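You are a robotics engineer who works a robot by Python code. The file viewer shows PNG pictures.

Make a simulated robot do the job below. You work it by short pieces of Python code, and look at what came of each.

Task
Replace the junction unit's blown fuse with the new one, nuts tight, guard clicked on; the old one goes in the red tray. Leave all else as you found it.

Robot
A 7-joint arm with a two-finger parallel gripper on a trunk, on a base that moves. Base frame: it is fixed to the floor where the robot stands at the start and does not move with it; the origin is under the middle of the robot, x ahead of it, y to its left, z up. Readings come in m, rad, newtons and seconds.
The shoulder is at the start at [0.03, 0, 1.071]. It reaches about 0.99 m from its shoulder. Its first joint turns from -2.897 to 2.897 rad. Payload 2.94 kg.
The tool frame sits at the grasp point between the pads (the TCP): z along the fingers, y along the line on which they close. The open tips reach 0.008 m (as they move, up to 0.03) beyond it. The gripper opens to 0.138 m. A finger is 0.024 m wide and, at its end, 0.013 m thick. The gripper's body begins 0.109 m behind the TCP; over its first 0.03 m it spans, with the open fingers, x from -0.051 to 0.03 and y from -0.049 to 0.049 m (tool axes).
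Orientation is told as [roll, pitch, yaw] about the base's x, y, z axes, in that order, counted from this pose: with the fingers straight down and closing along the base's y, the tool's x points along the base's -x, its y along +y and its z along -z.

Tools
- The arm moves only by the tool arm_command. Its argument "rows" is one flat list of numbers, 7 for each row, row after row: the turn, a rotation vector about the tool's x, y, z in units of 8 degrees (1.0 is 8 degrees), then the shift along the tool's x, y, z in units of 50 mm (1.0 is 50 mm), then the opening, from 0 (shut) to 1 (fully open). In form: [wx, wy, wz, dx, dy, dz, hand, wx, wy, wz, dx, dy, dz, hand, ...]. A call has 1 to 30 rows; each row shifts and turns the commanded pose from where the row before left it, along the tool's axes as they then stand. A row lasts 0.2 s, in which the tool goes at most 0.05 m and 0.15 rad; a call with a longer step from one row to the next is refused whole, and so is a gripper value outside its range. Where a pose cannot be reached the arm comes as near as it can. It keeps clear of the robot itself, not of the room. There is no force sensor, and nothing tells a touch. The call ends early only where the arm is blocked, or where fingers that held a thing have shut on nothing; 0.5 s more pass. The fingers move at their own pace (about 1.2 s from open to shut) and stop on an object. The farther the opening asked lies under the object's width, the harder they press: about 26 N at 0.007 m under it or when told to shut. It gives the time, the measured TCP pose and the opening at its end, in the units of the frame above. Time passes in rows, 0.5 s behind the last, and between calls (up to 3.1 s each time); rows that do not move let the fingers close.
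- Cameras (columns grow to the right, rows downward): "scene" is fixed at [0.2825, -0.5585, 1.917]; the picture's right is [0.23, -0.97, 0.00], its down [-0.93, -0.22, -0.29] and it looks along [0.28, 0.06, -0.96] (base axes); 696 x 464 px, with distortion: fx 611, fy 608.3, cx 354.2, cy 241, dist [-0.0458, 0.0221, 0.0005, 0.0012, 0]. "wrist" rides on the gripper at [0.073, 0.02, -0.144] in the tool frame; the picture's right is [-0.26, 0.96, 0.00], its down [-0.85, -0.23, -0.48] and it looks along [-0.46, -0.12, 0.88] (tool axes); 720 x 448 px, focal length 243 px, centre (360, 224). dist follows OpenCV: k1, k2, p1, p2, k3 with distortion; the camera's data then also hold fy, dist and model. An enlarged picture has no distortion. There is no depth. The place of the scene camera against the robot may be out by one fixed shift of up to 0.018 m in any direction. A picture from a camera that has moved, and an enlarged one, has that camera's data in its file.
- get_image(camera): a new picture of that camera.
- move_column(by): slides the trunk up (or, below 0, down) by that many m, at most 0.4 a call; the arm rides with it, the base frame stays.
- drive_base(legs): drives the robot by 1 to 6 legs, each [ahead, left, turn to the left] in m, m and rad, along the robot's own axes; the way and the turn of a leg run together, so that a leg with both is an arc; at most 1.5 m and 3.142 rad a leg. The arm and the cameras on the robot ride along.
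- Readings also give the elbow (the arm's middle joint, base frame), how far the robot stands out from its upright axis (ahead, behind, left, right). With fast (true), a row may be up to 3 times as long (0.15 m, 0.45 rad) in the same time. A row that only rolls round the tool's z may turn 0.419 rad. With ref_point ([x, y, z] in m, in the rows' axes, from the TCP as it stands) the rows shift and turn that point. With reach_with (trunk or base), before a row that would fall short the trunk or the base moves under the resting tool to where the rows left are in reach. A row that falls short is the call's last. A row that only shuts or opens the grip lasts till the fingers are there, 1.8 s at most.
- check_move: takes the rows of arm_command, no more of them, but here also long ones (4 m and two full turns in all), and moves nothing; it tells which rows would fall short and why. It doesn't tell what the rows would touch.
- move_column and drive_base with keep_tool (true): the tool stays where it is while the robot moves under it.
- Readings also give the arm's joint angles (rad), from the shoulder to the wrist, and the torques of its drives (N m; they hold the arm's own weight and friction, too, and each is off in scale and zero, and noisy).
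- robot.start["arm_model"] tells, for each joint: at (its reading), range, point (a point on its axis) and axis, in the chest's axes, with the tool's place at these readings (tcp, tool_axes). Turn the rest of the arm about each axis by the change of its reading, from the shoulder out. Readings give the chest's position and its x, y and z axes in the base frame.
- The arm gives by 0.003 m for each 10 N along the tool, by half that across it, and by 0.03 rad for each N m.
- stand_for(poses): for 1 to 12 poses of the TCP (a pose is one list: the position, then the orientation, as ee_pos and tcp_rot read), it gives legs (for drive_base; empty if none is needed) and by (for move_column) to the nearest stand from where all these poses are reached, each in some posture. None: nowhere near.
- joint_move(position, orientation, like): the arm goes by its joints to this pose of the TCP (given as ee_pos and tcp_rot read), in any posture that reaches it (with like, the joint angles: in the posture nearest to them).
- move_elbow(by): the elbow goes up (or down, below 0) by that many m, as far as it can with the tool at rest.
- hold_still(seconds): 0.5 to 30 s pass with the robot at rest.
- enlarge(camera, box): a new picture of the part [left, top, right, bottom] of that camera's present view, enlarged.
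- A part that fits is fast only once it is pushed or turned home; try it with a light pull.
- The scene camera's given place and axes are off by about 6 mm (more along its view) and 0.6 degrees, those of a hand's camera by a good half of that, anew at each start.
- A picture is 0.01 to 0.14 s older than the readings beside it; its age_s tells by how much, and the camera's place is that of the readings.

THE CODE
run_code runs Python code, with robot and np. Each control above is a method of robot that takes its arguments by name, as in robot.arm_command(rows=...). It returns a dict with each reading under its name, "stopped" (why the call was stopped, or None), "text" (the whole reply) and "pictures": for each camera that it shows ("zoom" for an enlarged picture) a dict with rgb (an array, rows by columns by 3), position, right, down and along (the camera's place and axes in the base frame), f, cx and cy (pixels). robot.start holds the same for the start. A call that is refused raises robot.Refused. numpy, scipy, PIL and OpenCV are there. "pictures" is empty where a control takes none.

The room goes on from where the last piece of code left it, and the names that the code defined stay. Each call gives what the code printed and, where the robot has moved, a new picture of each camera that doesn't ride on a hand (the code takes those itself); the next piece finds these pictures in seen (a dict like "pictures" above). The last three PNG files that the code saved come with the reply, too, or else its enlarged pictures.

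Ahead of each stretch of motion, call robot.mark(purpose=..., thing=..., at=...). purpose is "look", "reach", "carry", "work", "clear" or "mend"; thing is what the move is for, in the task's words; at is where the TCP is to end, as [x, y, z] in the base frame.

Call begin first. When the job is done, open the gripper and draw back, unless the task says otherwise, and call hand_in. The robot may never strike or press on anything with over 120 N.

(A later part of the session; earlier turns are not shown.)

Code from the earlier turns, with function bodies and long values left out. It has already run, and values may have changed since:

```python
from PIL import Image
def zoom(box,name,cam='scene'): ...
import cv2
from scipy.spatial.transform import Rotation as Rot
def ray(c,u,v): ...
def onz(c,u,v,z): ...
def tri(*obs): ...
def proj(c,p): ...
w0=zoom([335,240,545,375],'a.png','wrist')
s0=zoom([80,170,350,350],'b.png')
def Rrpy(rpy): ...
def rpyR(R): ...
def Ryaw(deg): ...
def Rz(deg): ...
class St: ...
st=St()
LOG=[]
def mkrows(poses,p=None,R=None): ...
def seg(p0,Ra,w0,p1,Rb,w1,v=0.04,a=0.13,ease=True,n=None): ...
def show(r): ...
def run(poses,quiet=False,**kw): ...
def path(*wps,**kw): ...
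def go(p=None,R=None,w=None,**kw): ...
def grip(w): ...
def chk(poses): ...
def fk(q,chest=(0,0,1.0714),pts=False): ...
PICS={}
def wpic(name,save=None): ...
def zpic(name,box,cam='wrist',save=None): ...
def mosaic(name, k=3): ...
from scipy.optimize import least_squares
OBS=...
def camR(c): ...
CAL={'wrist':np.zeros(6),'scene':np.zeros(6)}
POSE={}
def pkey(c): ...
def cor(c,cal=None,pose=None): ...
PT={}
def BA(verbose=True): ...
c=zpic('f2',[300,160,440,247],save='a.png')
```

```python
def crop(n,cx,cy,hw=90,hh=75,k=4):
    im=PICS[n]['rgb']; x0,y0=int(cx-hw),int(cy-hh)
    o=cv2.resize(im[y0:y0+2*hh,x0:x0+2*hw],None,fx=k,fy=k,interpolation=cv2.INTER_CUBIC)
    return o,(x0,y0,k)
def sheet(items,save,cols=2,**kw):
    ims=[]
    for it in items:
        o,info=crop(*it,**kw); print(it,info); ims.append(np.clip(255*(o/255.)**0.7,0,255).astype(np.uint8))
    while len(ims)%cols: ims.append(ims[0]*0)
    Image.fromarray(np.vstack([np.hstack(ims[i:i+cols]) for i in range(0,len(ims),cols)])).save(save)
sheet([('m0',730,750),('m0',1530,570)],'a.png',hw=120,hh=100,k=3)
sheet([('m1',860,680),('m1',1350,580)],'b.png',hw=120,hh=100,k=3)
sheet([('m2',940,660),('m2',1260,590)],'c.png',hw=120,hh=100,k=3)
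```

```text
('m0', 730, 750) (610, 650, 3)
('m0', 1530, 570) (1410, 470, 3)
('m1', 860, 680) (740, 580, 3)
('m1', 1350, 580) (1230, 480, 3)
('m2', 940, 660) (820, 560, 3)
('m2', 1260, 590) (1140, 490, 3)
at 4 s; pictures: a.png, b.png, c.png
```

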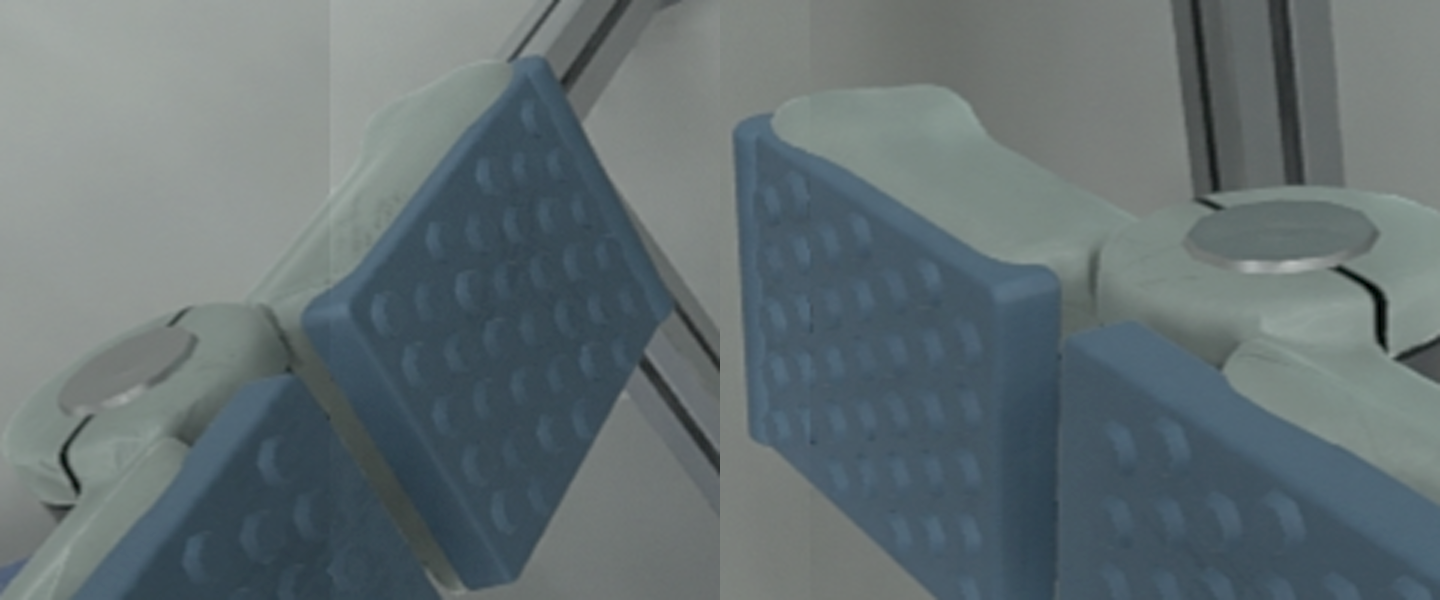

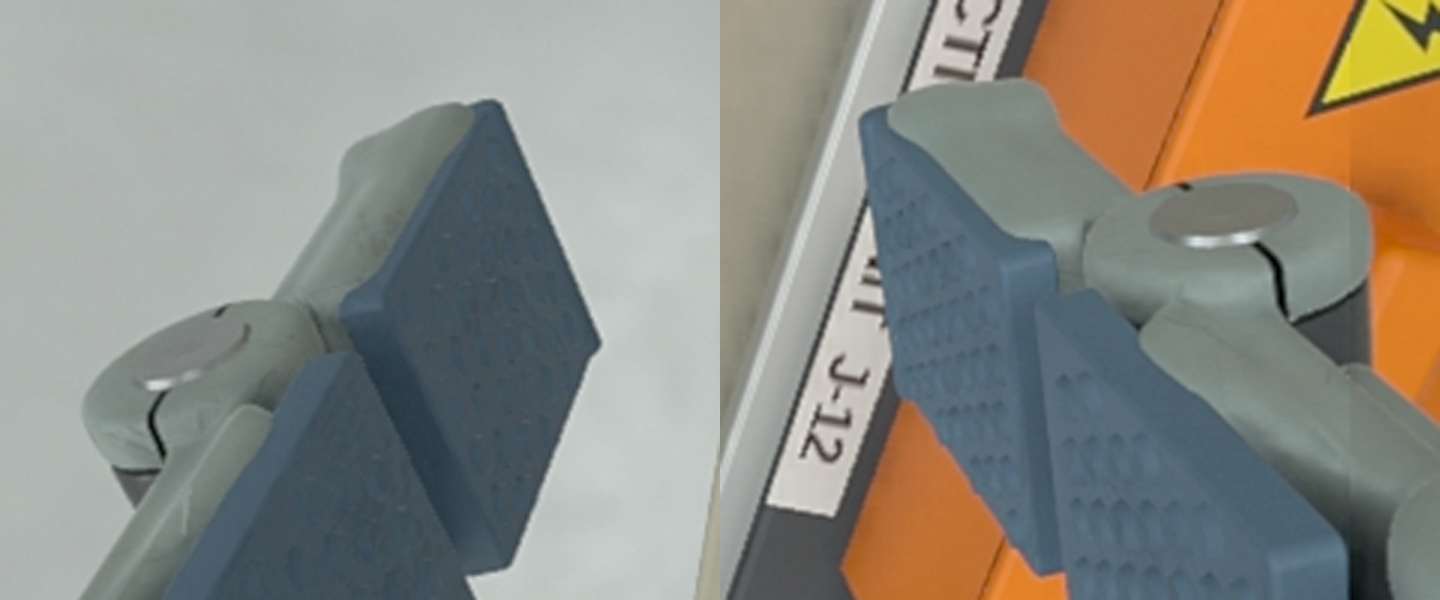

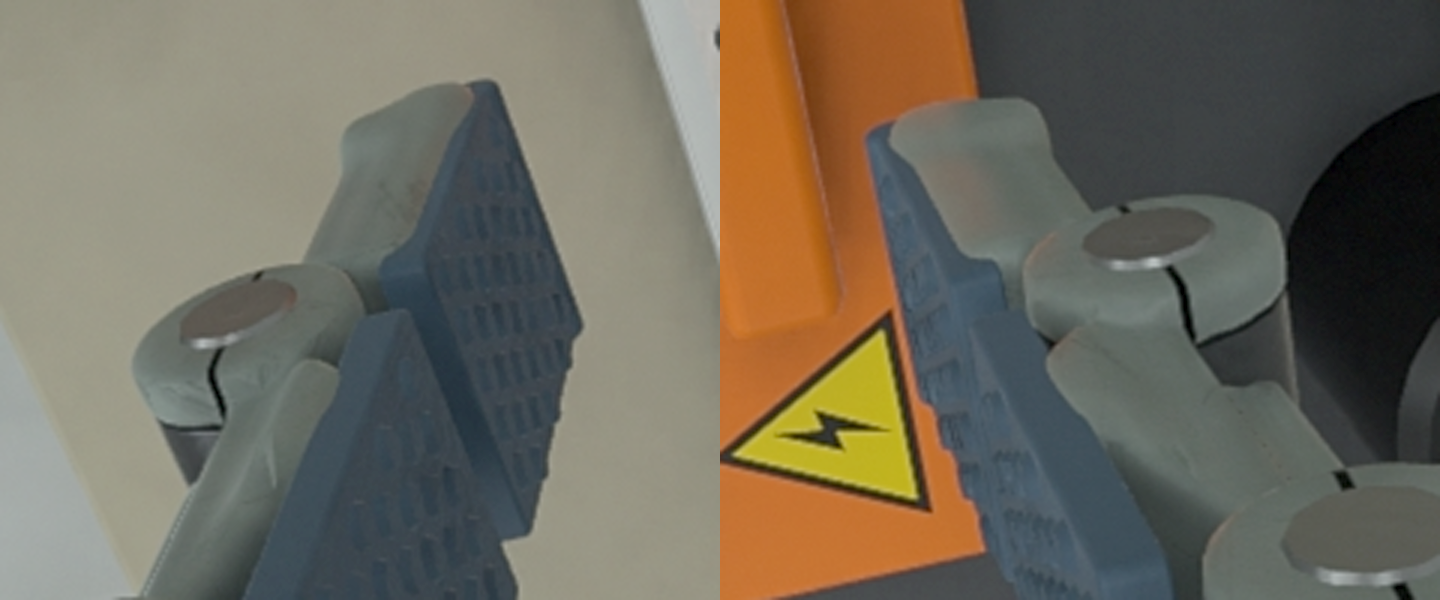

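```python
CP=np.array([0.0732,0.0202,-0.1438]); 
_U,_,_V=np.linalg.svd(np.array([[-0.2625,0.9649,0.0],[-0.8488,-0.2307,-0.4757],[-0.4589,-0.1250,0.8796]]).T); CR=_U@_V
def fuse(c):
    # average the tool reading and the camera reading
    if c.get('fused') or c['cam']!='wrist': return c
    Rc=camR(c); R2=Rc@CR.T; p2=c['position']-R2@CP
    R=Rot.from_matrix([R2,c['tR']]).mean().as_matrix(); p=(p2+c['tp'])/2
    Rn=R@CR; c.update(tp=p,tR=R,position=p+R@CP,right=Rn[:,0],down=Rn[:,1],along=Rn[:,2],fused=True); return c
for c in PICS.values(): fuse(c)
_wpic,_zpic=wpic,zpic
def wpic(name,save=None): return fuse(_wpic(name,save))
def zpic(name,box,cam='wrist',save=None): return fuse(_zpic(name,box,cam,save))
def toolcam(c,cal=None):
    if isinstance(c,str): c=PICS[c]
    x=(CAL if cal is None else cal)['wrist']; Rn=CR@Rot.from_rotvec(x[3:]).as_matrix()
    return dict(position=CP+CR@x[:3],right=Rn[:,0],down=Rn[:,1],along=Rn[:,2],f=c['f'],cx=c['cx'],cy=c['cy'])
FO=[]
def addf(n,i,s,x0,y0,off,d):
    for k,(u,v) in d.items(): FO.append((n,i,s,k,np.array([x0+(u-off)/3,y0+v/3])))
addf('m0',0,-1,610,650,0,dict(tn=(543,55),tf=(674,308),bn=(345,303),bf=(516,582),cap=(128,367)))
addf('m0',0,1,1410,470,720,dict(tn=(733,124),tf=(750,440),bn=(997,288),cap=(1281,231)))
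addf('m1',1,-1,740,580,0,dict(tn=(498,98),tf=(603,347),bn=(380,297),bf=(508,570),cap=(190,347)))
addf('m1',1,1,1230,480,720,dict(tn=(857,115),tf=(897,395),bn=(1003,257),cap=(1223,210)))
addf('m2',2,-1,820,560,0,dict(tn=(496,80),tf=(584,329),bn=(420,260),bf=(530,536),cap=(237,308)))
addf('m2',2,1,1140,490,720,dict(tn=(864,133),tf=(920,400),bn=(957,275),cap=(1148,233)))
FW=[0.1382,0.0897,0.050]
def fres(cal,g):
    e,a,L,c,b,Lc=g[:6]; zt=g[6:9]; r=[]
    for n,i,s,k,uv in FO:
        if k=='cap': p=[b,s*(FW[i]/2+c),zt[i]-Lc]
        else: p=[a if k[1]=='n' else -a, s*(FW[i]/2+e), zt[i]-(L if k[0]=='b' else 0)]
        r+=list((proj(toolcam(n,cal),p)-uv)/(0.7 if k=='cap' else 1.5))
    r+=[(zt[0]-0.008)/0.001,(a-0.0118)/0.001,e/0.001]
    return r
G=np.array([0,0.012,0.025,0.012,0.013,0.028,0.008,0.02,0.028]); EXTRA=[]
def BA(verbose=True):
    global G
    names=[k for k in OBS if len(OBS[k])>=2]; pics=sorted({n for k in names for n in OBS[k]})
    keys=sorted({pkey(PICS[n]) for n in pics if PICS[n]['cam']=='wrist'})
    P0=np.array([tri(*[(cor(n),*uv) for n,uv in OBS[k].items()])[0] for k in names])
    def un(x):
        cal={'wrist':x[:6],'scene':x[6:12]}; pose={k:x[21+6*i:27+6*i] for i,k in enumerate(keys)}
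        return cal,pose,x[21+6*len(keys):].reshape(-1,3)
    def res(x):
        cal,pose,P=un(x); cs={n:cor(n,cal,pose) for n in pics}; r=[]
        for k,p in zip(names,P):
            for n,uv in OBS[k].items(): r+=list((proj(cs[n],p)-uv)/max(1.0,cs[n]['f']/(1500 if PICS[n]['cam']=='wrist' else 2500)))
        r+=list(cal['wrist']/np.r_[[.003]*3,[.005]*3])+list(cal['scene']/np.r_[[.012]*3,[.01]*3])
        for k in keys: r+=list(pose[k]/np.r_[[.0004]*3,[.0012]*3])
        r+=fres(cal,x[12:21])
        D=dict(zip(names,P))
        for f in EXTRA: r+=list(f(D))
        return np.array(r)
    x0=np.r_[CAL['wrist'],CAL['scene'],G,np.zeros(6*len(keys)),P0.ravel()]
    s=least_squares(res,x0,x_scale=0.001,loss='soft_l1',f_scale=2)
    cal,pose,P=un(s.x); CAL.update(cal); POSE.update(pose); PT.update(dict(zip(names,P))); G=s.x[12:21]
    sd=np.sqrt(np.diag(np.linalg.inv(s.jac.T@s.jac)))
    print('wrist',CAL['wrist'],'sd',sd[:6]); print('scene',CAL['scene'],'rms',np.sqrt(np.mean(s.fun**2))); print('G',G,'frms',np.std(fres(CAL,G)))
    if verbose:
        for i,k in enumerate(names): print(k,PT[k],sd[21+6*len(keys)+3*i:][:3],[round(float(np.linalg.norm(proj(cor(n),PT[k])-uv)),1) for n,uv in OBS[k].items()])
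        for k in keys: print(pose[k])
EXTRA.append(lambda D:[(D[a][2]-D[b][2])/0.0004 for a,b in [('cornerL','cornerR'),('cornerL','cornerFL'),('screwL','screwR'),('clampL','clampR'),('clampL','clampL2'),('t1a','t1b'),('t1a','t1c'),('t1a','t2a'),('t1a','t2b'),('t1a','t2c')]])
POSE.clear(); BA()
zg=PT['t1a'][2]
cs=[onz(cor('m2'),*uv,zg) for uv in [(1008,322),(1184,273),(1113,699)]]+[onz(cor('s0'),*uv,zg) for uv in [(294,247),(306,170),(505,265),(513,186)]]
print(np.array(cs))
print('tri centre',np.mean([PT[k] for k in ['t1a','t1b','t1c','t2a','t2b','t2c']],0))
d=PT['cornerL']-PT['cornerR'];print(np.degrees(np.arctan2(-d[0],d[1])))
for z in (0.95,0.955,0.96): print(z,onz(cor('m2'),1133,452,z),onz(cor('m2'),1160,600,z))
```

```text
wrist [-0.0045  0.0013  0.0056 -0.0009 -0.0008 -0.0016] sd [0.0003 0.0006 0.0011 0.0019 0.0016 0.0008]
scene [-0.0005 -0.0136  0.0049 -0.0022  0.0007  0.0011] rms 0.8345123029570459
G [0.0011 0.0121 0.0337 0.0143 0.0132 0.0367 0.0077 0.0249 0.0295] frms 1.344276318644181
cornerL [ 0.4418 -0.1714  0.8661] [0.0005 0.0007 0.0015] [0.8, 0.7, 1.5, 0.3]
cornerR [ 0.4819 -0.4467  0.8659] [0.0006 0.0007 0.0015] [0.0, 0.5, 1.3, 1.1]
screwL [ 0.4635 -0.1911  0.8762] [0.0005 0.0007 0.0015] [0.2, 0.4, 1.0, 1.2]
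screwR [ 0.497  -0.4208  0.8761] [0.0006 0.0007 0.0015] [0.9, 0.4, 0.6, 0.1]
clampL [ 0.4836 -0.1535  0.8767] [0.0006 0.0008 0.0015] [1.3, 0.8, 1.0, 1.1]
clampR [ 0.527  -0.451   0.8767] [0.0007 0.0007 0.0015] [0.7, 0.4, 0.4, 0.1]
clampL2 [ 0.5923 -0.1377  0.8766] [0.001  0.0009 0.0016] [0.2, 0.8, 0.7]
hole [ 0.3818 -0.2933  0.8902] [0.0005 0.0005 0.0014] [0.4, 0.2, 0.2, 0.2]
t1a [ 0.4906 -0.2426  0.9321] [0.0005 0.0005 0.0014] [0.0, 0.5, 1.2]
t1b [ 0.5181 -0.2531  0.9323] [0.0005 0.0006 0.0014] [0.7, 1.1, 1.4]
t1c [ 0.495  -0.271   0.9321] [0.0005 0.0005 0.0014] [0.4, 0.4, 0.7]
t2a [ 0.5297 -0.3328  0.9322] [0.0006 0.0006 0.0015] [0.3, 0.6]
t2b [ 0.5066 -0.3499  0.932 ] [0.0006 0.0007 0.0015] [0.6, 1.0]
t2c [ 0.5336 -0.3606  0.9322] [0.0006 0.0007 0.0015] [0.3, 0.4]
l1 [ 0.5793 -0.2014  0.9282] [0.0008 0.0007 0.0017] [1.0, 1.0, 0.9]
l2 [ 0.5903 -0.2001  0.9276] [0.0008 0.0007 0.0017] [0.3, 0.2, 0.3]
l3 [ 0.5955 -0.2343  0.9272] [0.0009 0.0006 0.0017] [0.4, 0.6, 0.7]
l4 [ 0.5843 -0.2354  0.9274] [0.0008 0.0006 0.0017] [0.9, 0.5, 0.6]
cornerFL [ 0.6377 -0.1417  0.8661] [0.0011 0.001  0.0015] [0.5, 0.9]
[ 0.0002  0.      0.0003 -0.0002 -0.0016  0.0006]
[-0.0006  0.      0.0002 -0.0001  0.0006  0.    ]
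[ 0.0003 -0.0001 -0.0005 -0.0001 -0.0005 -0.0004]
[[ 0.4754 -0.2363  0.9321]
 [ 0.5297 -0.2291  0.9321]
 [ 0.4953 -0.3734  0.9321]
 [ 0.4756 -0.2376  0.9321]
 [ 0.5282 -0.2295  0.9321]
 [ 0.4952 -0.3762  0.9321]
 [ 0.5486 -0.3673  0.9321]]
tri centre [ 0.5123 -0.3017  0.9322]
8.28150735920903
0.95 [ 0.5097 -0.2757  0.95  ] [ 0.5149 -0.3258  0.95  ]
0.955 [ 0.5094 -0.2746  0.955 ] [ 0.5146 -0.3236  0.955 ]
0.96 [ 0.5092 -0.2736  0.96  ] [ 0.5142 -0.3215  0.96  ]
at 4 s; pictures: none, as the robot has not moved
```

```python
GUARD=np.array([0.5123,-0.3017,0.9635]); YG=-81.7
robot.mark(purpose='reach',thing='guard',at=GUARD.tolist())
go(GUARD,Ryaw(YG),0.036,v=0.03)
zpic('g_open',[270,120,450,232],save='a.png')
grip(0.0)
zpic('g_shut',[270,120,450,232],save='b.png')
wpic('g_all','c.png'); mosaic('m3');
```

```text
t 5.3 pos [0.5138, -0.3018, 0.9645] rot [-0.002, 0.004, -1.431] w 0.0351 | err mm [ 1.5 -0.1  1. ] deg [ 0.21  0.15 -0.29] stop None
   q [-0.051, 0.869, -1.077, 1.372, 0.761, 1.346, 0.391] tau [0.46, -17.32, -6.22, -6.09, -0.02, 0.05, 0.08]
t 6.1 pos [0.5138, -0.3019, 0.9644] rot [-0.002, 0.004, -1.431] w 0.0143 | err mm [ 1.5 -0.2  0.9] deg [ 0.21  0.15 -0.29] stop None
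   q [-0.051, 0.869, -1.075, 1.372, 0.761, 1.344, 0.391] tau [0.41, -17.54, -6.69, -6.0, -0.06, 0.07, 0.02]
at 6 s; pictures: scene, a.png, b.png, c.png
```

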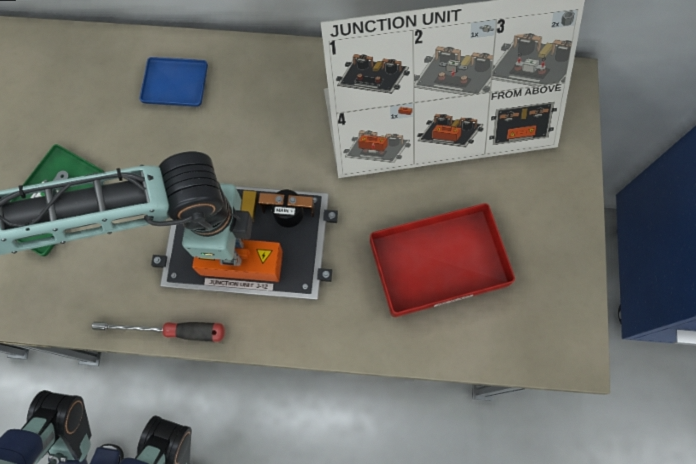

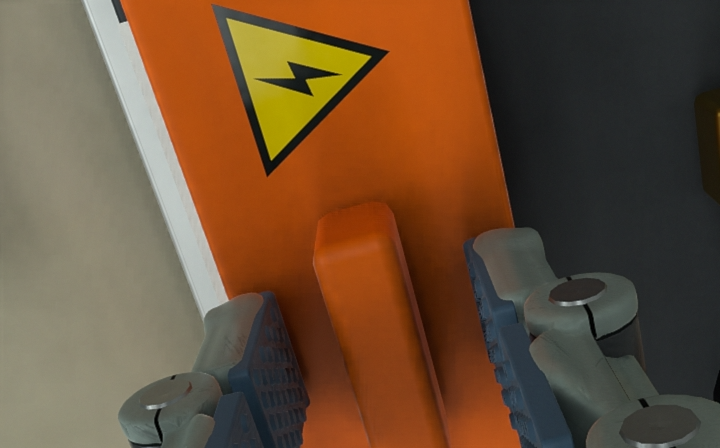

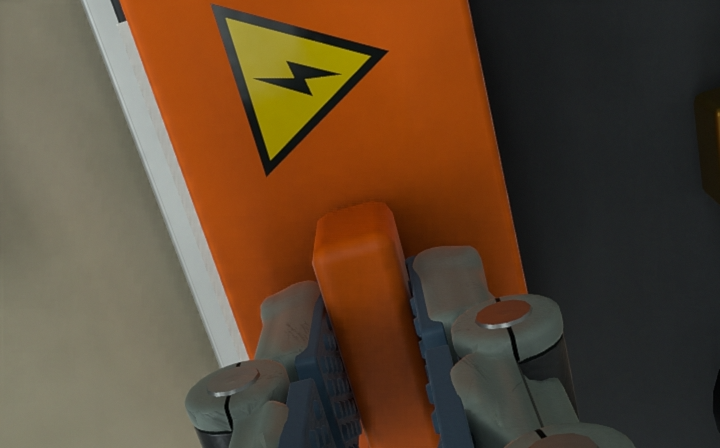

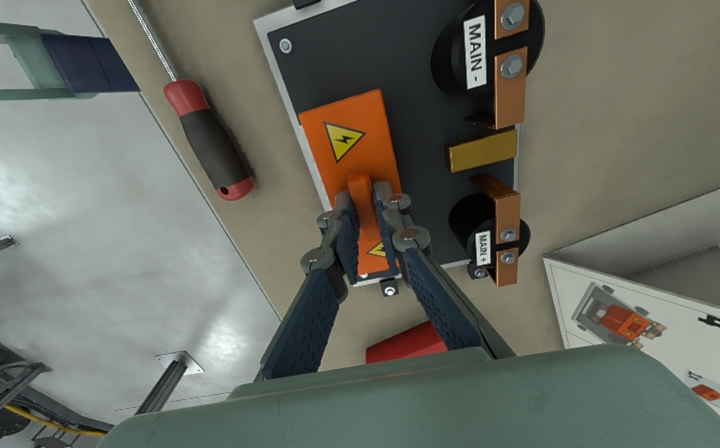

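```python
robot.mark(purpose='work',thing='guard',at=(GUARD+[0,0,0.085]).tolist())
run(path((GUARD+[0,0,0.016],None,None,dict(v=0.004,ease=False))))
zpic('g_up',[270,120,450,232],save='a.png'); wpic('g_up_all','b.png');
```

```text
t 7.4 pos [0.5121, -0.3015, 0.9801] rot [-0.002, 0.004, -1.431] w 0.0143 | err mm [-0.2  0.2  0.6] deg [ 0.21  0.15 -0.29] stop None
   q [-0.056, 0.862, -1.105, 1.347, 0.763, 1.384, 0.394] tau [-0.13, -18.14, -6.47, -6.0, 0.07, -0.08, 0.06]
at 7 s; pictures: scene, a.png, b.png
```

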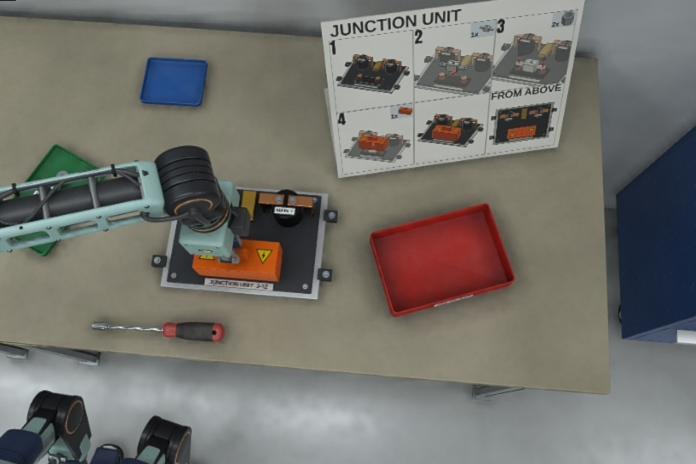

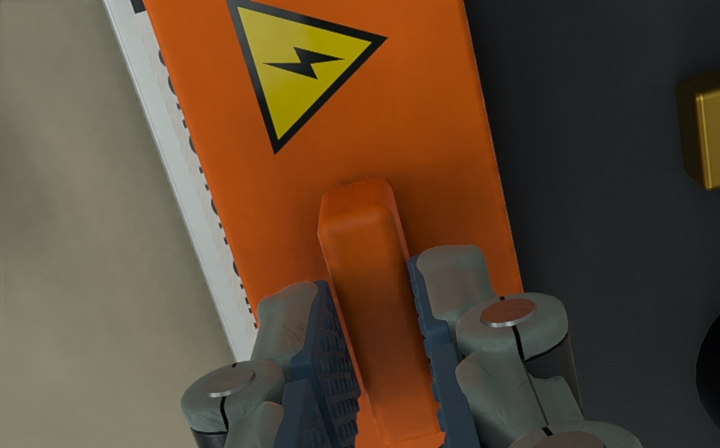

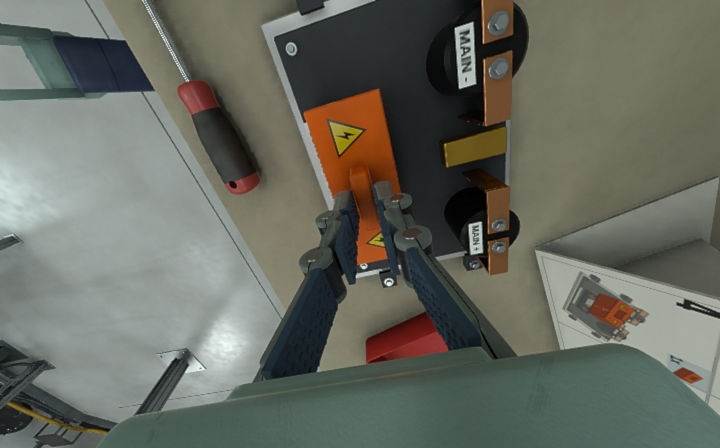

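```python
for n,uvs in {'g_shut':[(211,4),(389,51),(268,177)],'g_up':[None,(387,37),(275,154)]}.items():
    for k,uv in zip(['t1a','t1b','t1c'],uvs):
        if uv: print(n,k,proj(cor(n),PT[k]),uv,onz(cor(n),*uv,PT[k][2])-PT[k])
zpic('s',[170,200,310,293],'scene','a.png');
```

```text
g_shut t1a [208.9582   4.5334] (211, 4) [0.0003 0.     0.    ]
g_shut t1b [383.3544  49.8453] (389, 51) [ 0.0009 -0.0003  0.    ]
g_shut t1c [264.5347 173.4866] (268, 177) [ 0.0005 -0.0007  0.    ]
g_up t1b [390.0808  34.7118] (387, 37) [-0.0006 -0.0003  0.    ]
g_up t1c [279.7862 150.0058] (275, 154) [-0.001  -0.0006  0.    ]
at 7 s; pictures: a.png
```

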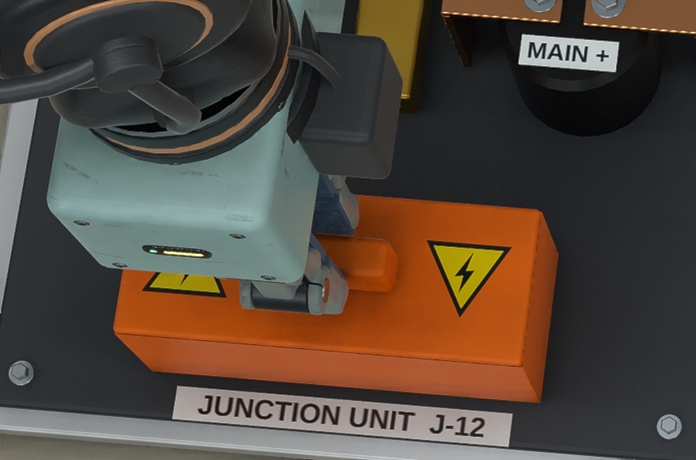

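```python
print(st.last['text'])
zpic('g_up2',[305,160,425,270],save='a.png');
zpic('s',[205,225,265,275],'scene','b.png');
sheet([('m3',1100,660)],'c.png',cols=1,hw=180,hh=200,k=2)
u=np.array([-np.sin(np.radians(8.28)),np.cos(np.radians(8.28)),0]); nn=np.array([u[1],-u[0],0])
print(tri((cor('g_shut'),350,247),(cor('s0'),363,206)))
print(tri((cor('g_up'),410,440),(cor('s0'),433,212)))
```

```text
clock: 7.4
ee_pos: [0.5121, -0.3015, 0.9801]
tcp_rot: [-0.002, 0.004, -1.431]
width: 0.0143
joint angles: [-0.056, 0.862, -1.105, 1.347, 0.763, 1.384, 0.394]
joint torques: [-0.13, -18.14, -6.47, -6.0, 0.07, -0.08, 0.06]
elbow: [0.3151, -0.0145, 1.2947]
joints allow a turn about the tool's z of: [2.793, -3.84]
trunk travel left (down, up): [-0.291, 0.162]
robot x, y, heading: [-0.0032, -0.0018, -0.001]
stands out: [0.564, 0.283, 0.283, 0.355]
chest position: [-0.0009, -0.0002, 1.0714]
chest axes: [[1.0, 0.0, 0.0001], [0.0, 1.0, 0.0], [-0.0001, 0.0, 1.0]]
('m3', 1100, 660) (920, 460, 2)
(array([ 0.5089, -0.2796,  0.9517]), [0.00047823719408819897, 0.0004782371940880336])
(array([ 0.514 , -0.3253,  0.9537]), [0.00037059023920353156, 0.0003705902392034532])
at 7 s; pictures: a.png, b.png, c.png
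```

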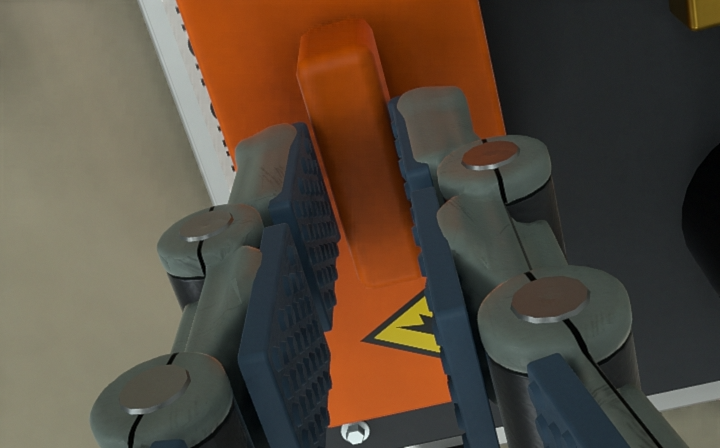

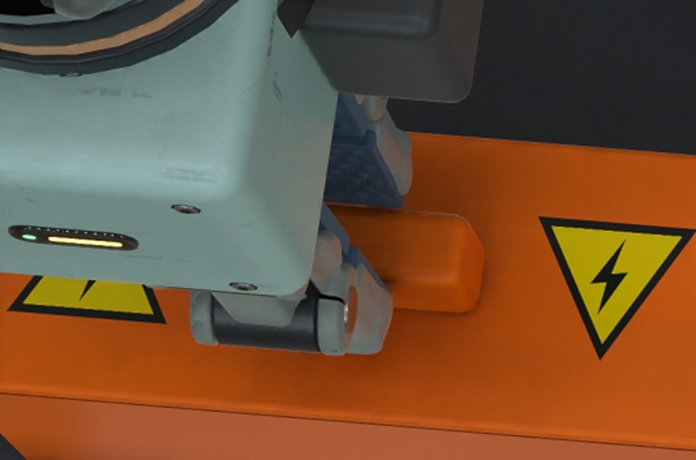

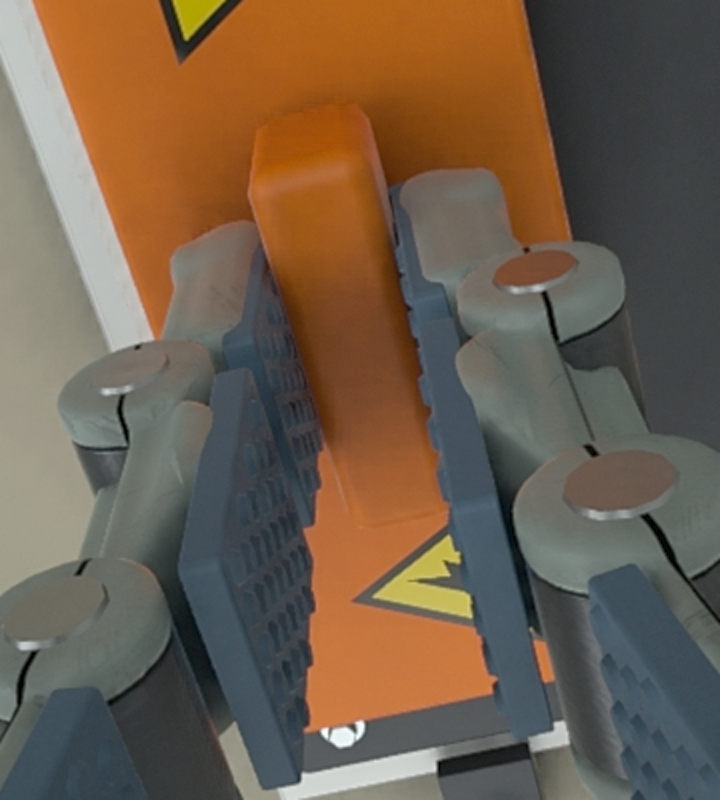

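```python
def onx(c,u_,v,x):
    o,d=ray(c,u_,v); return o+d*(x-o[0])/d[0]
for n,uvs in {'g_open':[(168,393),(577,291),(272,292),(464,243)],'g_shut':[(237,378),(503,313),(320,281),(407,260)],'g_up':[(231,379),(508,311),(326,281),(407,260)],'g_up2':[(209,224),(490,153),(304,123),(388,100),(152,388),(551,297)]}.items():
    print(n,[onx(toolcam(n),*uv,0.0132 if i not in(2,3) else 0.012) for i,uv in enumerate(uvs)])
print([onx(toolcam('m3'),920+a/2,460+b/2,0.0132) for a,b in [(130,369),(536,269),(55,610),(621,481)]])
print([onx(toolcam('m2'),a,b,0.0132) for a,b in [(833,787),(1358,668)]])
print(onz(cor('g_open'),314,262,0.951),onz(cor('g_open'),398,243,0.951))
for l in LOG[-3:]: print(l[2],l[3]['text'],'\n')
print(mkrows(path((GUARD+[0,0,0.02],None,None,dict(v=0.004,ease=False)))))
```

```text
g_open [array([ 0.0132, -0.0312, -0.0076]), array([ 0.0132,  0.0316, -0.0073]), array([ 0.012 , -0.0181,  0.0287]), array([0.012 , 0.018 , 0.0285])]
g_shut [array([ 0.0132, -0.02  , -0.0084]), array([ 0.0132,  0.0205, -0.0086]), array([ 0.012 , -0.0088,  0.028 ]), array([0.012 , 0.0075, 0.0273])]
g_up [array([ 0.0132, -0.021 , -0.0082]), array([ 0.0132,  0.0213, -0.0083]), array([ 0.012 , -0.0077,  0.0272]), array([0.012 , 0.0075, 0.0273])]
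g_up2 [array([ 0.0132, -0.0208, -0.0086]), array([ 0.0132,  0.0213, -0.008 ]), array([ 0.012 , -0.0079,  0.0275]), array([0.012 , 0.0076, 0.0282]), array([ 0.0132, -0.0226, -0.049 ]), array([ 0.0132,  0.0224, -0.0489])]
[array([ 0.0132, -0.0206, -0.0085]), array([ 0.0132,  0.0207, -0.0086]), array([ 0.0132, -0.0216, -0.0492]), array([ 0.0132,  0.0216, -0.049 ])]
[array([ 0.0132, -0.0408, -0.0481]), array([ 0.0132,  0.0401, -0.0481])]
[ 0.503  -0.2818  0.951 ] [ 0.5171 -0.2803  0.951 ]
0.036 clock: 5.3
ee_pos: [0.5138, -0.3018, 0.9645]
tcp_rot: [-0.002, 0.004, -1.431]
width: 0.0351
joint angles: [-0.051, 0.869, -1.077, 1.372, 0.761, 1.346, 0.391]
joint torques: [0.46, -17.32, -6.22, -6.09, -0.02, 0.05, 0.08]
elbow: [0.3149, -0.0152, 1.2904]
joints allow a turn about the tool's z of: [2.793, -3.84]
trunk travel left (down, up): [-0.291, 0.162]
robot x, y, heading: [-0.0032, -0.0018, -0.001]
stands out: [0.564, 0.283, 0.283, 0.355]
chest position: [-0.0008, -0.0002, 1.0715]
chest axes: [[1.0, 0.0, -0.0001], [0.0, 1.0, 0.0], [0.0001, 0.0, 1.0]] 

0.0 clock: 6.1
ee_pos: [0.5138, -0.3019, 0.9644]
tcp_rot: [-0.002, 0.004, -1.431]
width: 0.0143
joint angles: [-0.051, 0.869, -1.075, 1.372, 0.761, 1.344, 0.391]
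joint torques: [0.41, -17.54, -6.69, -6.0, -0.06, 0.07, 0.02]
elbow: [0.3149, -0.0152, 1.2904]
joints allow a turn about the tool's z of: [2.793, -3.84]
trunk travel left (down, up): [-0.291, 0.162]
robot x, y, heading: [-0.0032, -0.0018, -0.001]
stands out: [0.564, 0.283, 0.283, 0.355]
chest position: [-0.0008, -0.0002, 1.0715]
chest axes: [[1.0, 0.0, -0.0001], [0.0, 1.0, 0.0], [0.0001, 0.0, 1.0]] 

0.0 clock: 7.4
ee_pos: [0.5121, -0.3015, 0.9801]
tcp_rot: [-0.002, 0.004, -1.431]
width: 0.0143
joint angles: [-0.056, 0.862, -1.105, 1.347, 0.763, 1.384, 0.394]
joint torques: [-0.13, -18.14, -6.47, -6.0, 0.07, -0.08, 0.06]
elbow: [0.3151, -0.0145, 1.2947]
joints allow a turn about the tool's z of: [2.793, -3.84]
trunk travel left (down, up): [-0.291, 0.162]
robot x, y, heading: [-0.0032, -0.0018, -0.001]
stands out: [0.564, 0.283, 0.283, 0.355]
chest position: [-0.0009, -0.0002, 1.0714]
chest axes: [[1.0, 0.0, 0.0001], [0.0, 1.0, 0.0], [-0.0001, 0.0, 1.0]] 

[[0.0, 0.0, 0.0, 0.0, 0.0, -0.08000000000000004, 0.0]]
at 7 s; pictures: none, as the robot has not moved
```

```python
def jac(q):
    p,R=fk(q);J=np.zeros((6,7))
    for i in range(7):
        q2=np.array(q,float);q2[i]+=1e-5;p2,R2=fk(q2);J[:3,i]=(p2-p)/1e-5;J[3:,i]=Rot.from_matrix(R2@R.T).as_rotvec()/1e-5
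    return J
def force(r,r0):
    dt=np.array(r['joint torques'])-r0['joint torques']; J=jac(r['joint angles']); W=1/np.array([.5,.6,.5,.3,.1,.1,.06])
    F=np.linalg.lstsq((J.T*W[:,None])[:,:3],dt*W,rcond=None)[0]
    return F
robot.mark(purpose='mend',thing='guard',at=(GUARD-[0,0,0.001]).tolist())
grip(0.024)
go(GUARD-[0.0005,0,0.001],None,0.024,v=0.01)
r0=run([(st.p,st.R,0.0)]*3)
zpic('g_shut2',[305,160,425,270],save='a.png');
robot.mark(purpose='work',thing='guard',at=(GUARD+[0,0,0.02]).tolist())
r=go(st.p+[0,0,0.004],v=0.002)
print(force(r,r0))
zpic('g_pull1',[305,160,425,270],save='b.png');
```

```text
t 7.9 pos [0.5121, -0.3015, 0.9801] rot [-0.002, 0.004, -1.431] w 0.0242 | err mm [-0.2  0.2  0.6] deg [ 0.21  0.15 -0.29] stop None
   q [-0.056, 0.862, -1.105, 1.346, 0.761, 1.386, 0.394] tau [0.36, -17.87, -6.41, -5.82, 0.07, -0.06, 0.03]
t 8.7 pos [0.5118, -0.3019, 0.9621] rot [-0.002, 0.004, -1.431] w 0.0237 | err mm [ 0.  -0.2 -0.4] deg [ 0.21  0.15 -0.29] stop None
   q [-0.054, 0.876, -1.089, 1.374, 0.773, 1.347, 0.384] tau [0.19, -17.01, -6.06, -5.5, 0.14, -0.06, -0.06]
t 9.9 pos [0.5121, -0.3019, 0.9619] rot [-0.004, 0.004, -1.431] w 0.0139 | err mm [ 0.3 -0.2 -0.6] deg [ 0.19  0.26 -0.29] stop None
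   q [-0.054, 0.876, -1.089, 1.374, 0.771, 1.349, 0.384] tau [0.64, -17.88, -6.63, -5.44, -0.05, 0.0, 0.05]
t 10.6 pos [0.5111, -0.3029, 0.9671] rot [-0.002, 0.004, -1.431] w 0.0139 | err mm [-0.7 -1.2  0.6] deg [ 0.21  0.15 -0.29] stop None
   q [-0.054, 0.873, -1.091, 1.368, 0.768, 1.354, 0.387] tau [0.5, -18.32, -6.98, -6.42, 0.0, 0.01, 0.05]
[0.3101 0.1232 2.2077]
at 11 s; pictures: scene, a.png, b.png
```

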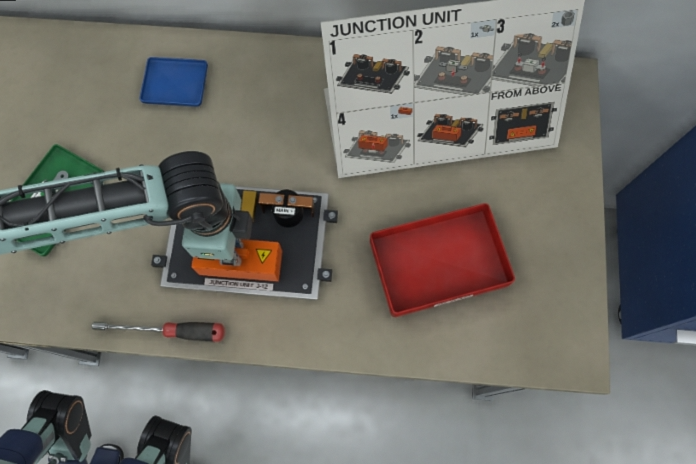

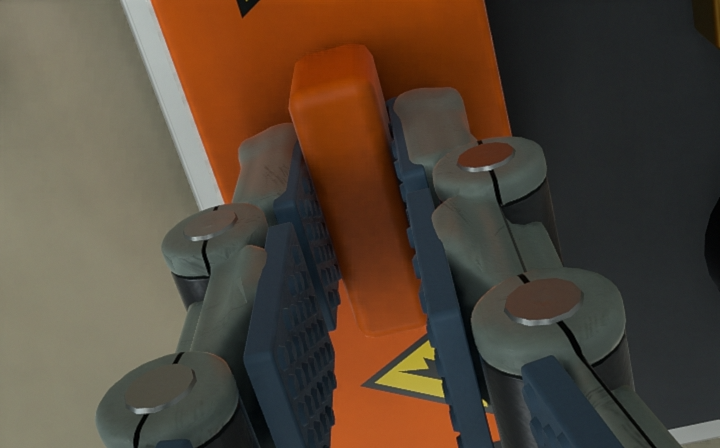

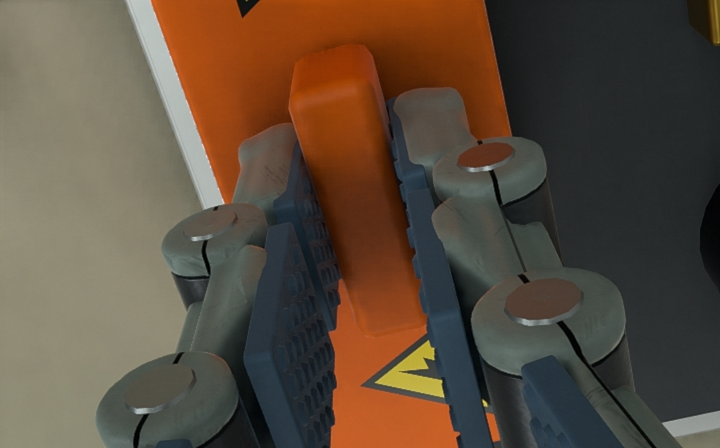

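```python
r=go(st.p+[0,0,0.008],v=0.004)
print(force(r,r0))
zpic('g_pull2',[305,160,425,270],save='a.png');
zpic('s',[170,200,310,293],'scene','b.png');
```

```text
t 11.4 pos [0.512, -0.302, 0.9764] rot [-0.002, 0.002, -1.431] w 0.0139 | err mm [ 0.2 -0.3  1.9] deg [ 0.1   0.13 -0.29] stop None
   q [-0.052, 0.862, -1.094, 1.356, 0.759, 1.37, 0.393] tau [0.77, -18.43, -6.72, -6.47, 0.01, 0.09, 0.07]
[0.1863 0.3487 2.3721]
at 11 s; pictures: scene, a.png, b.png
```

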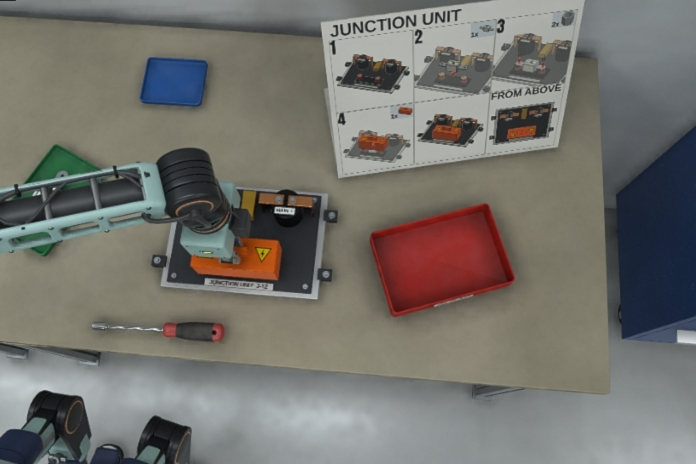

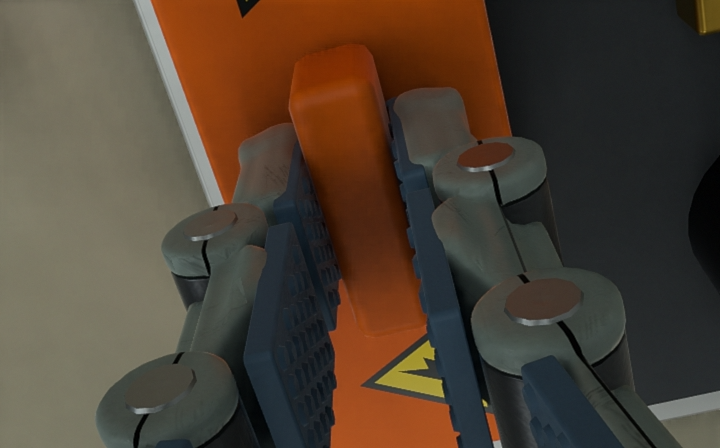

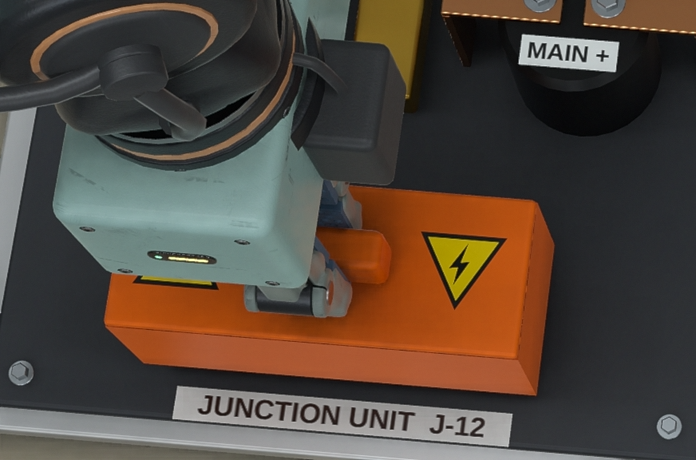

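```python
c=cor('s')
T=onz(c,519,360,0.9322+0.013); 
for z in (0.88,0.885,0.89): print(z,onz(c,538,396,z)-T, onz(c,143,364,z)-onz(c,104,324,0.9452))
for z in (0.855,0.86,0.865):
    print(z,[round(float(onz(cor(n),*uv,z)@nn),4) for n,uv in [('m1',(1097,0)),('m1',(1000,600)),('m1',(919,1120)),('m2',(495,0)),('m2',(1030,1098)),('w0',(0,184)),('w0',(300,88)),('s0',(20,457))]])
print(tri((cor('m1'),1863,828),(cor('m2'),2006,498)),tri((cor('m1'),1491,148),(cor('s0'),192,216)))
GP=np.array([0.715,-0.215,0.95])
P=path((GUARD+[0,0,0.095],None,None),([GP[0],GP[1],GUARD[2]+0.095],None,None),(GP,None,None)); chk(P)
print(tri((cor('m1'),1783,447),(cor('m2'),1455,128)),tri((cor('m1'),1861,354),(cor('s0'),255,43)))
```

```text
0.88 [ 0.0021  0.002  -0.0652] [ 0.0011  0.0034 -0.0652]
0.885 [ 0.0012  0.0012 -0.0602] [ 0.0002  0.0019 -0.0602]
0.89 [ 0.0002  0.0003 -0.0552] [-0.0007  0.0003 -0.0552]
0.855 [0.2913, 0.2915, 0.2942, 0.2903, 0.2897, 0.2935, 0.2946, 0.2921]
0.86 [0.2915, 0.2916, 0.2943, 0.2929, 0.2924, 0.2892, 0.2903, 0.2917]
0.865 [0.2917, 0.2918, 0.2944, 0.2955, 0.295, 0.285, 0.286, 0.2913]
(array([ 0.8928, -0.3564,  0.8614]), [0.0005591314871773142, 0.0005591314871772943]) (array([ 0.5   , -0.1234,  0.8122]), [0.005754127927538525, 0.005754127927538564])
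would fall short: row 9, 10, 11 (row 9: the arm is stretched; short by 0.017 m and 0.0 rad; no clear posture reaches the last pose from here; it does with the base 0.1 m ahead and 0.0 to the left; it does with the tool turned by [0.07, -0.524, 0.0] rad about the base axes; with reach_with the robot looks for a place from which the rows are in reach)
(array([ 0.6057, -0.2025,  0.9313]), [0.00017735734195328587, 0.00017735734195331498]) (array([ 0.6079, -0.1681,  0.9306]), [0.0001723913684663062, 0.00017239136846628787])
at 11 s; pictures: scene
```

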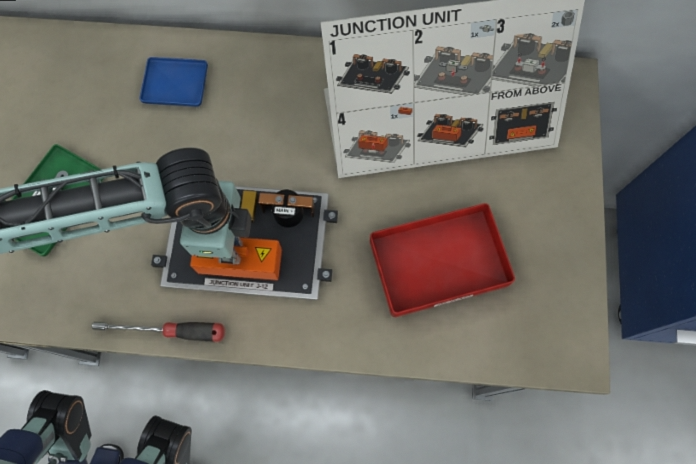

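```python
ZT=0.8597
def blend(P,passes=2):
    # round the corners of a path, keeping its ends
    pts=np.array([st.p]+[p[0] for p in P])
    for _ in range(passes): pts[1:-1]=0.25*pts[:-2]+0.5*pts[1:-1]+0.25*pts[2:]
    return [(pts[i+1],p[1],p[2]) for i,p in enumerate(P)]
def ok(poses):
    k=max(1,int(np.ceil(len(poses)/30))); ps=poses[::-1][::k][::-1]
    t=robot.check_move(rows=sum(mkrows(ps),[]))['text']
    if 'every row is in reach' not in t: print(t); return False
    return True
GP=np.array([0.685,-0.09,0.9455])
P=blend(path(([0.5120,-0.3017,1.04],None,None,dict(v=0.02)),([GP[0],GP[1],1.04],None,None,dict(v=0.04)),(GP+[0,0,0.012],None,None,dict(v=0.028)),(GP+[0,0,0.001],None,None,dict(v=0.006)),ease=False),1)
if ok(P):
    robot.mark(purpose='carry',thing='guard',at=GP.tolist())
    r=run(P)
    zpic('g_set',[305,160,425,270],save='a.png'); wpic('g_set_all','b.png')
```

```text
t 14.8 pos [0.6835, -0.0899, 0.9458] rot [-0.002, 0.002, -1.431] w 0.0139 | err mm [-1.5  0.1 -0.7] deg [ 0.1   0.13 -0.29] stop None
   q [-0.218, 1.117, -1.028, 0.827, 0.88, 1.527, 0.965] tau [-0.08, -21.72, -5.29, -5.32, -0.04, -0.04, 0.06]
at 15 s; pictures: scene, a.png, b.png
```

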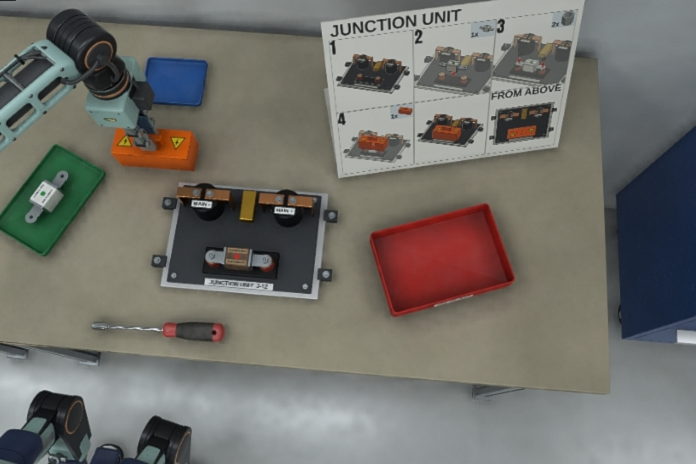

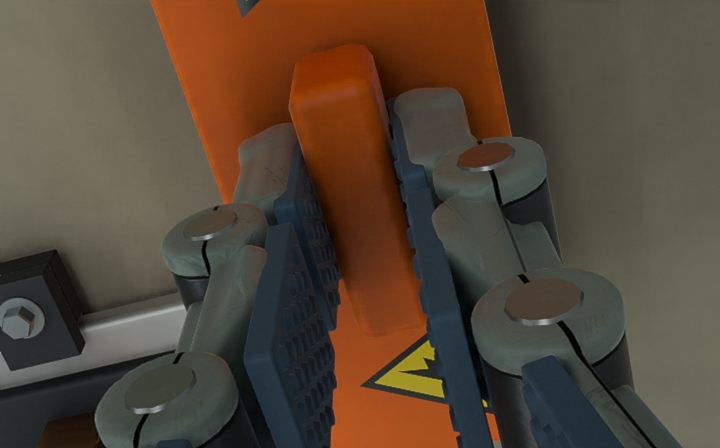

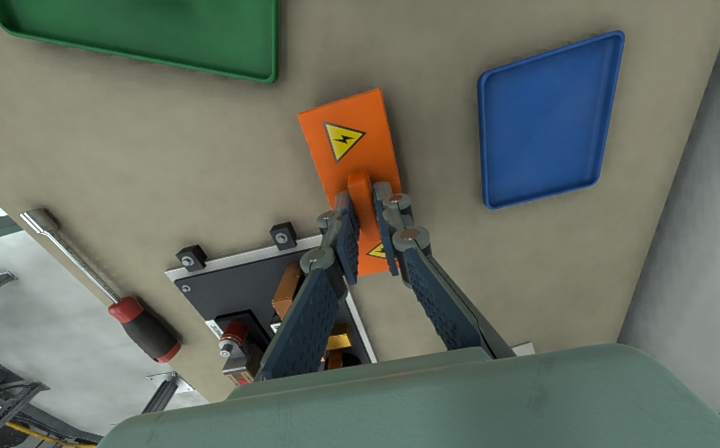

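```python
r0=st.last
r=go(GP-[0,0,0.0008]); print(force(r,r0))
robot.mark(purpose='clear',thing='guard',at=(GP+[0,0,0.05]).tolist())
grip(0.034)
zpic('g_rel',[305,160,425,270]); mosaic('m4')
zpic('s_fuse',[195,228,290,291],'scene','a.png');
zpic('w_sock',[0,190,120,265],save='b.png');
zpic('w_nut',[175,305,295,380],save='c.png');
print(np.abs(PICS['g_rel']['rgb'][:60].astype(int)-PICS['g_set']['rgb'][:60]).mean())
```

```text
t 15.2 pos [0.6834, -0.0898, 0.9458] rot [-0.002, 0.002, -1.431] w 0.0139 | err mm [-1.6  0.2  1.1] deg [ 0.1   0.13 -0.29] stop None
   q [-0.216, 1.117, -1.026, 0.826, 0.88, 1.529, 0.965] tau [0.42, -19.44, -4.48, -4.37, 0.0, 0.06, 0.08]
[-0.3146  0.1056 -3.7379]
t 16.0 pos [0.6833, -0.0898, 0.9459] rot [-0.002, 0.0, -1.43] w 0.0339 | err mm [-1.7  0.2  1.2] deg [-0.02  0.11 -0.23] stop None
   q [-0.218, 1.117, -1.028, 0.827, 0.878, 1.527, 0.965] tau [0.24, -19.93, -4.19, -4.24, 0.08, -0.11, 0.01]
3.537253086419753
at 16 s; pictures: scene, a.png, b.png, c.png
```

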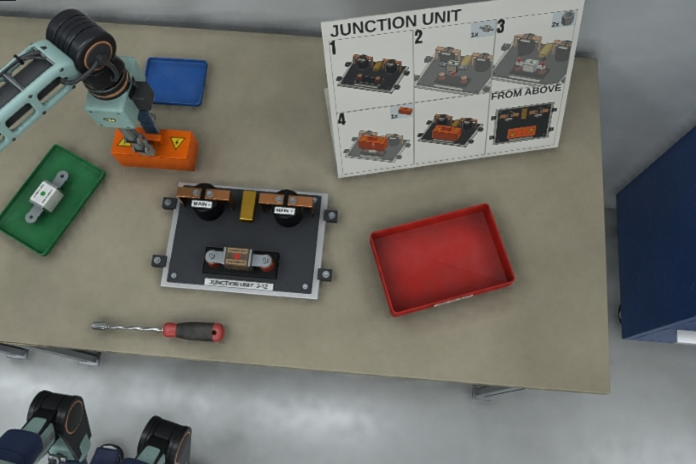

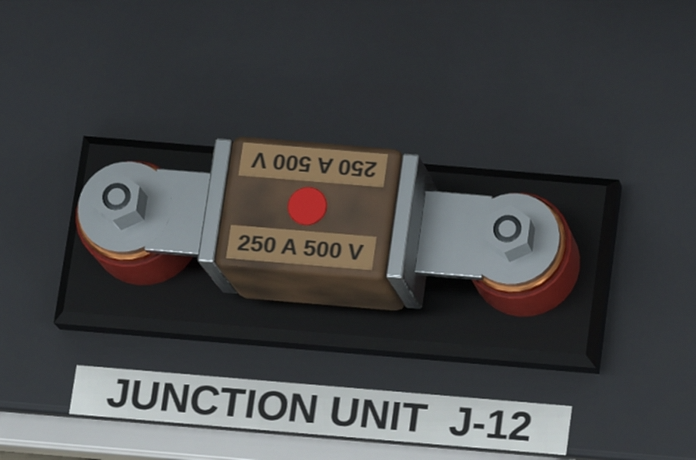

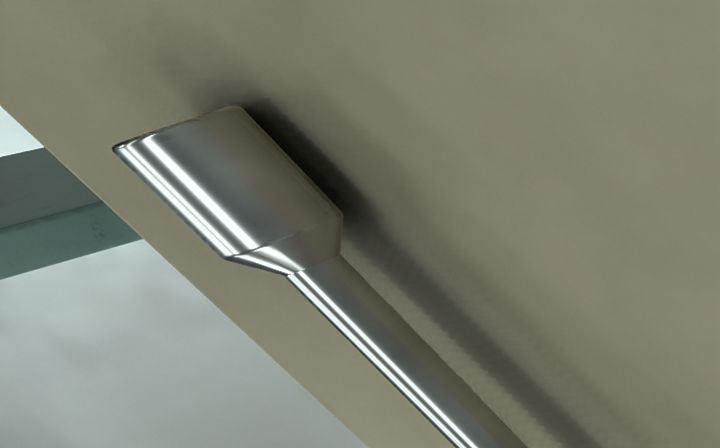

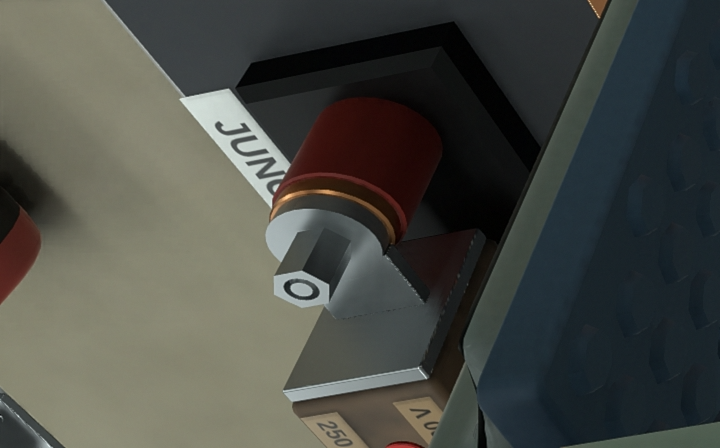

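```python
zpic('w4a',[150,205,330,317],save='a.png');
zpic('w4b',[15,195,290,366],save='b.png');
zpic('s_drv',[85,285,235,385],'scene',save='c.png');
print(tri((cor('w_nut'),301,289),(cor('s_fuse'),116,196)))
```

```text
(array([ 0.5057, -0.2554,  0.915 ]), [0.0003003458364547717, 0.000300345836454659])
at 16 s; pictures: a.png, b.png, c.png
```

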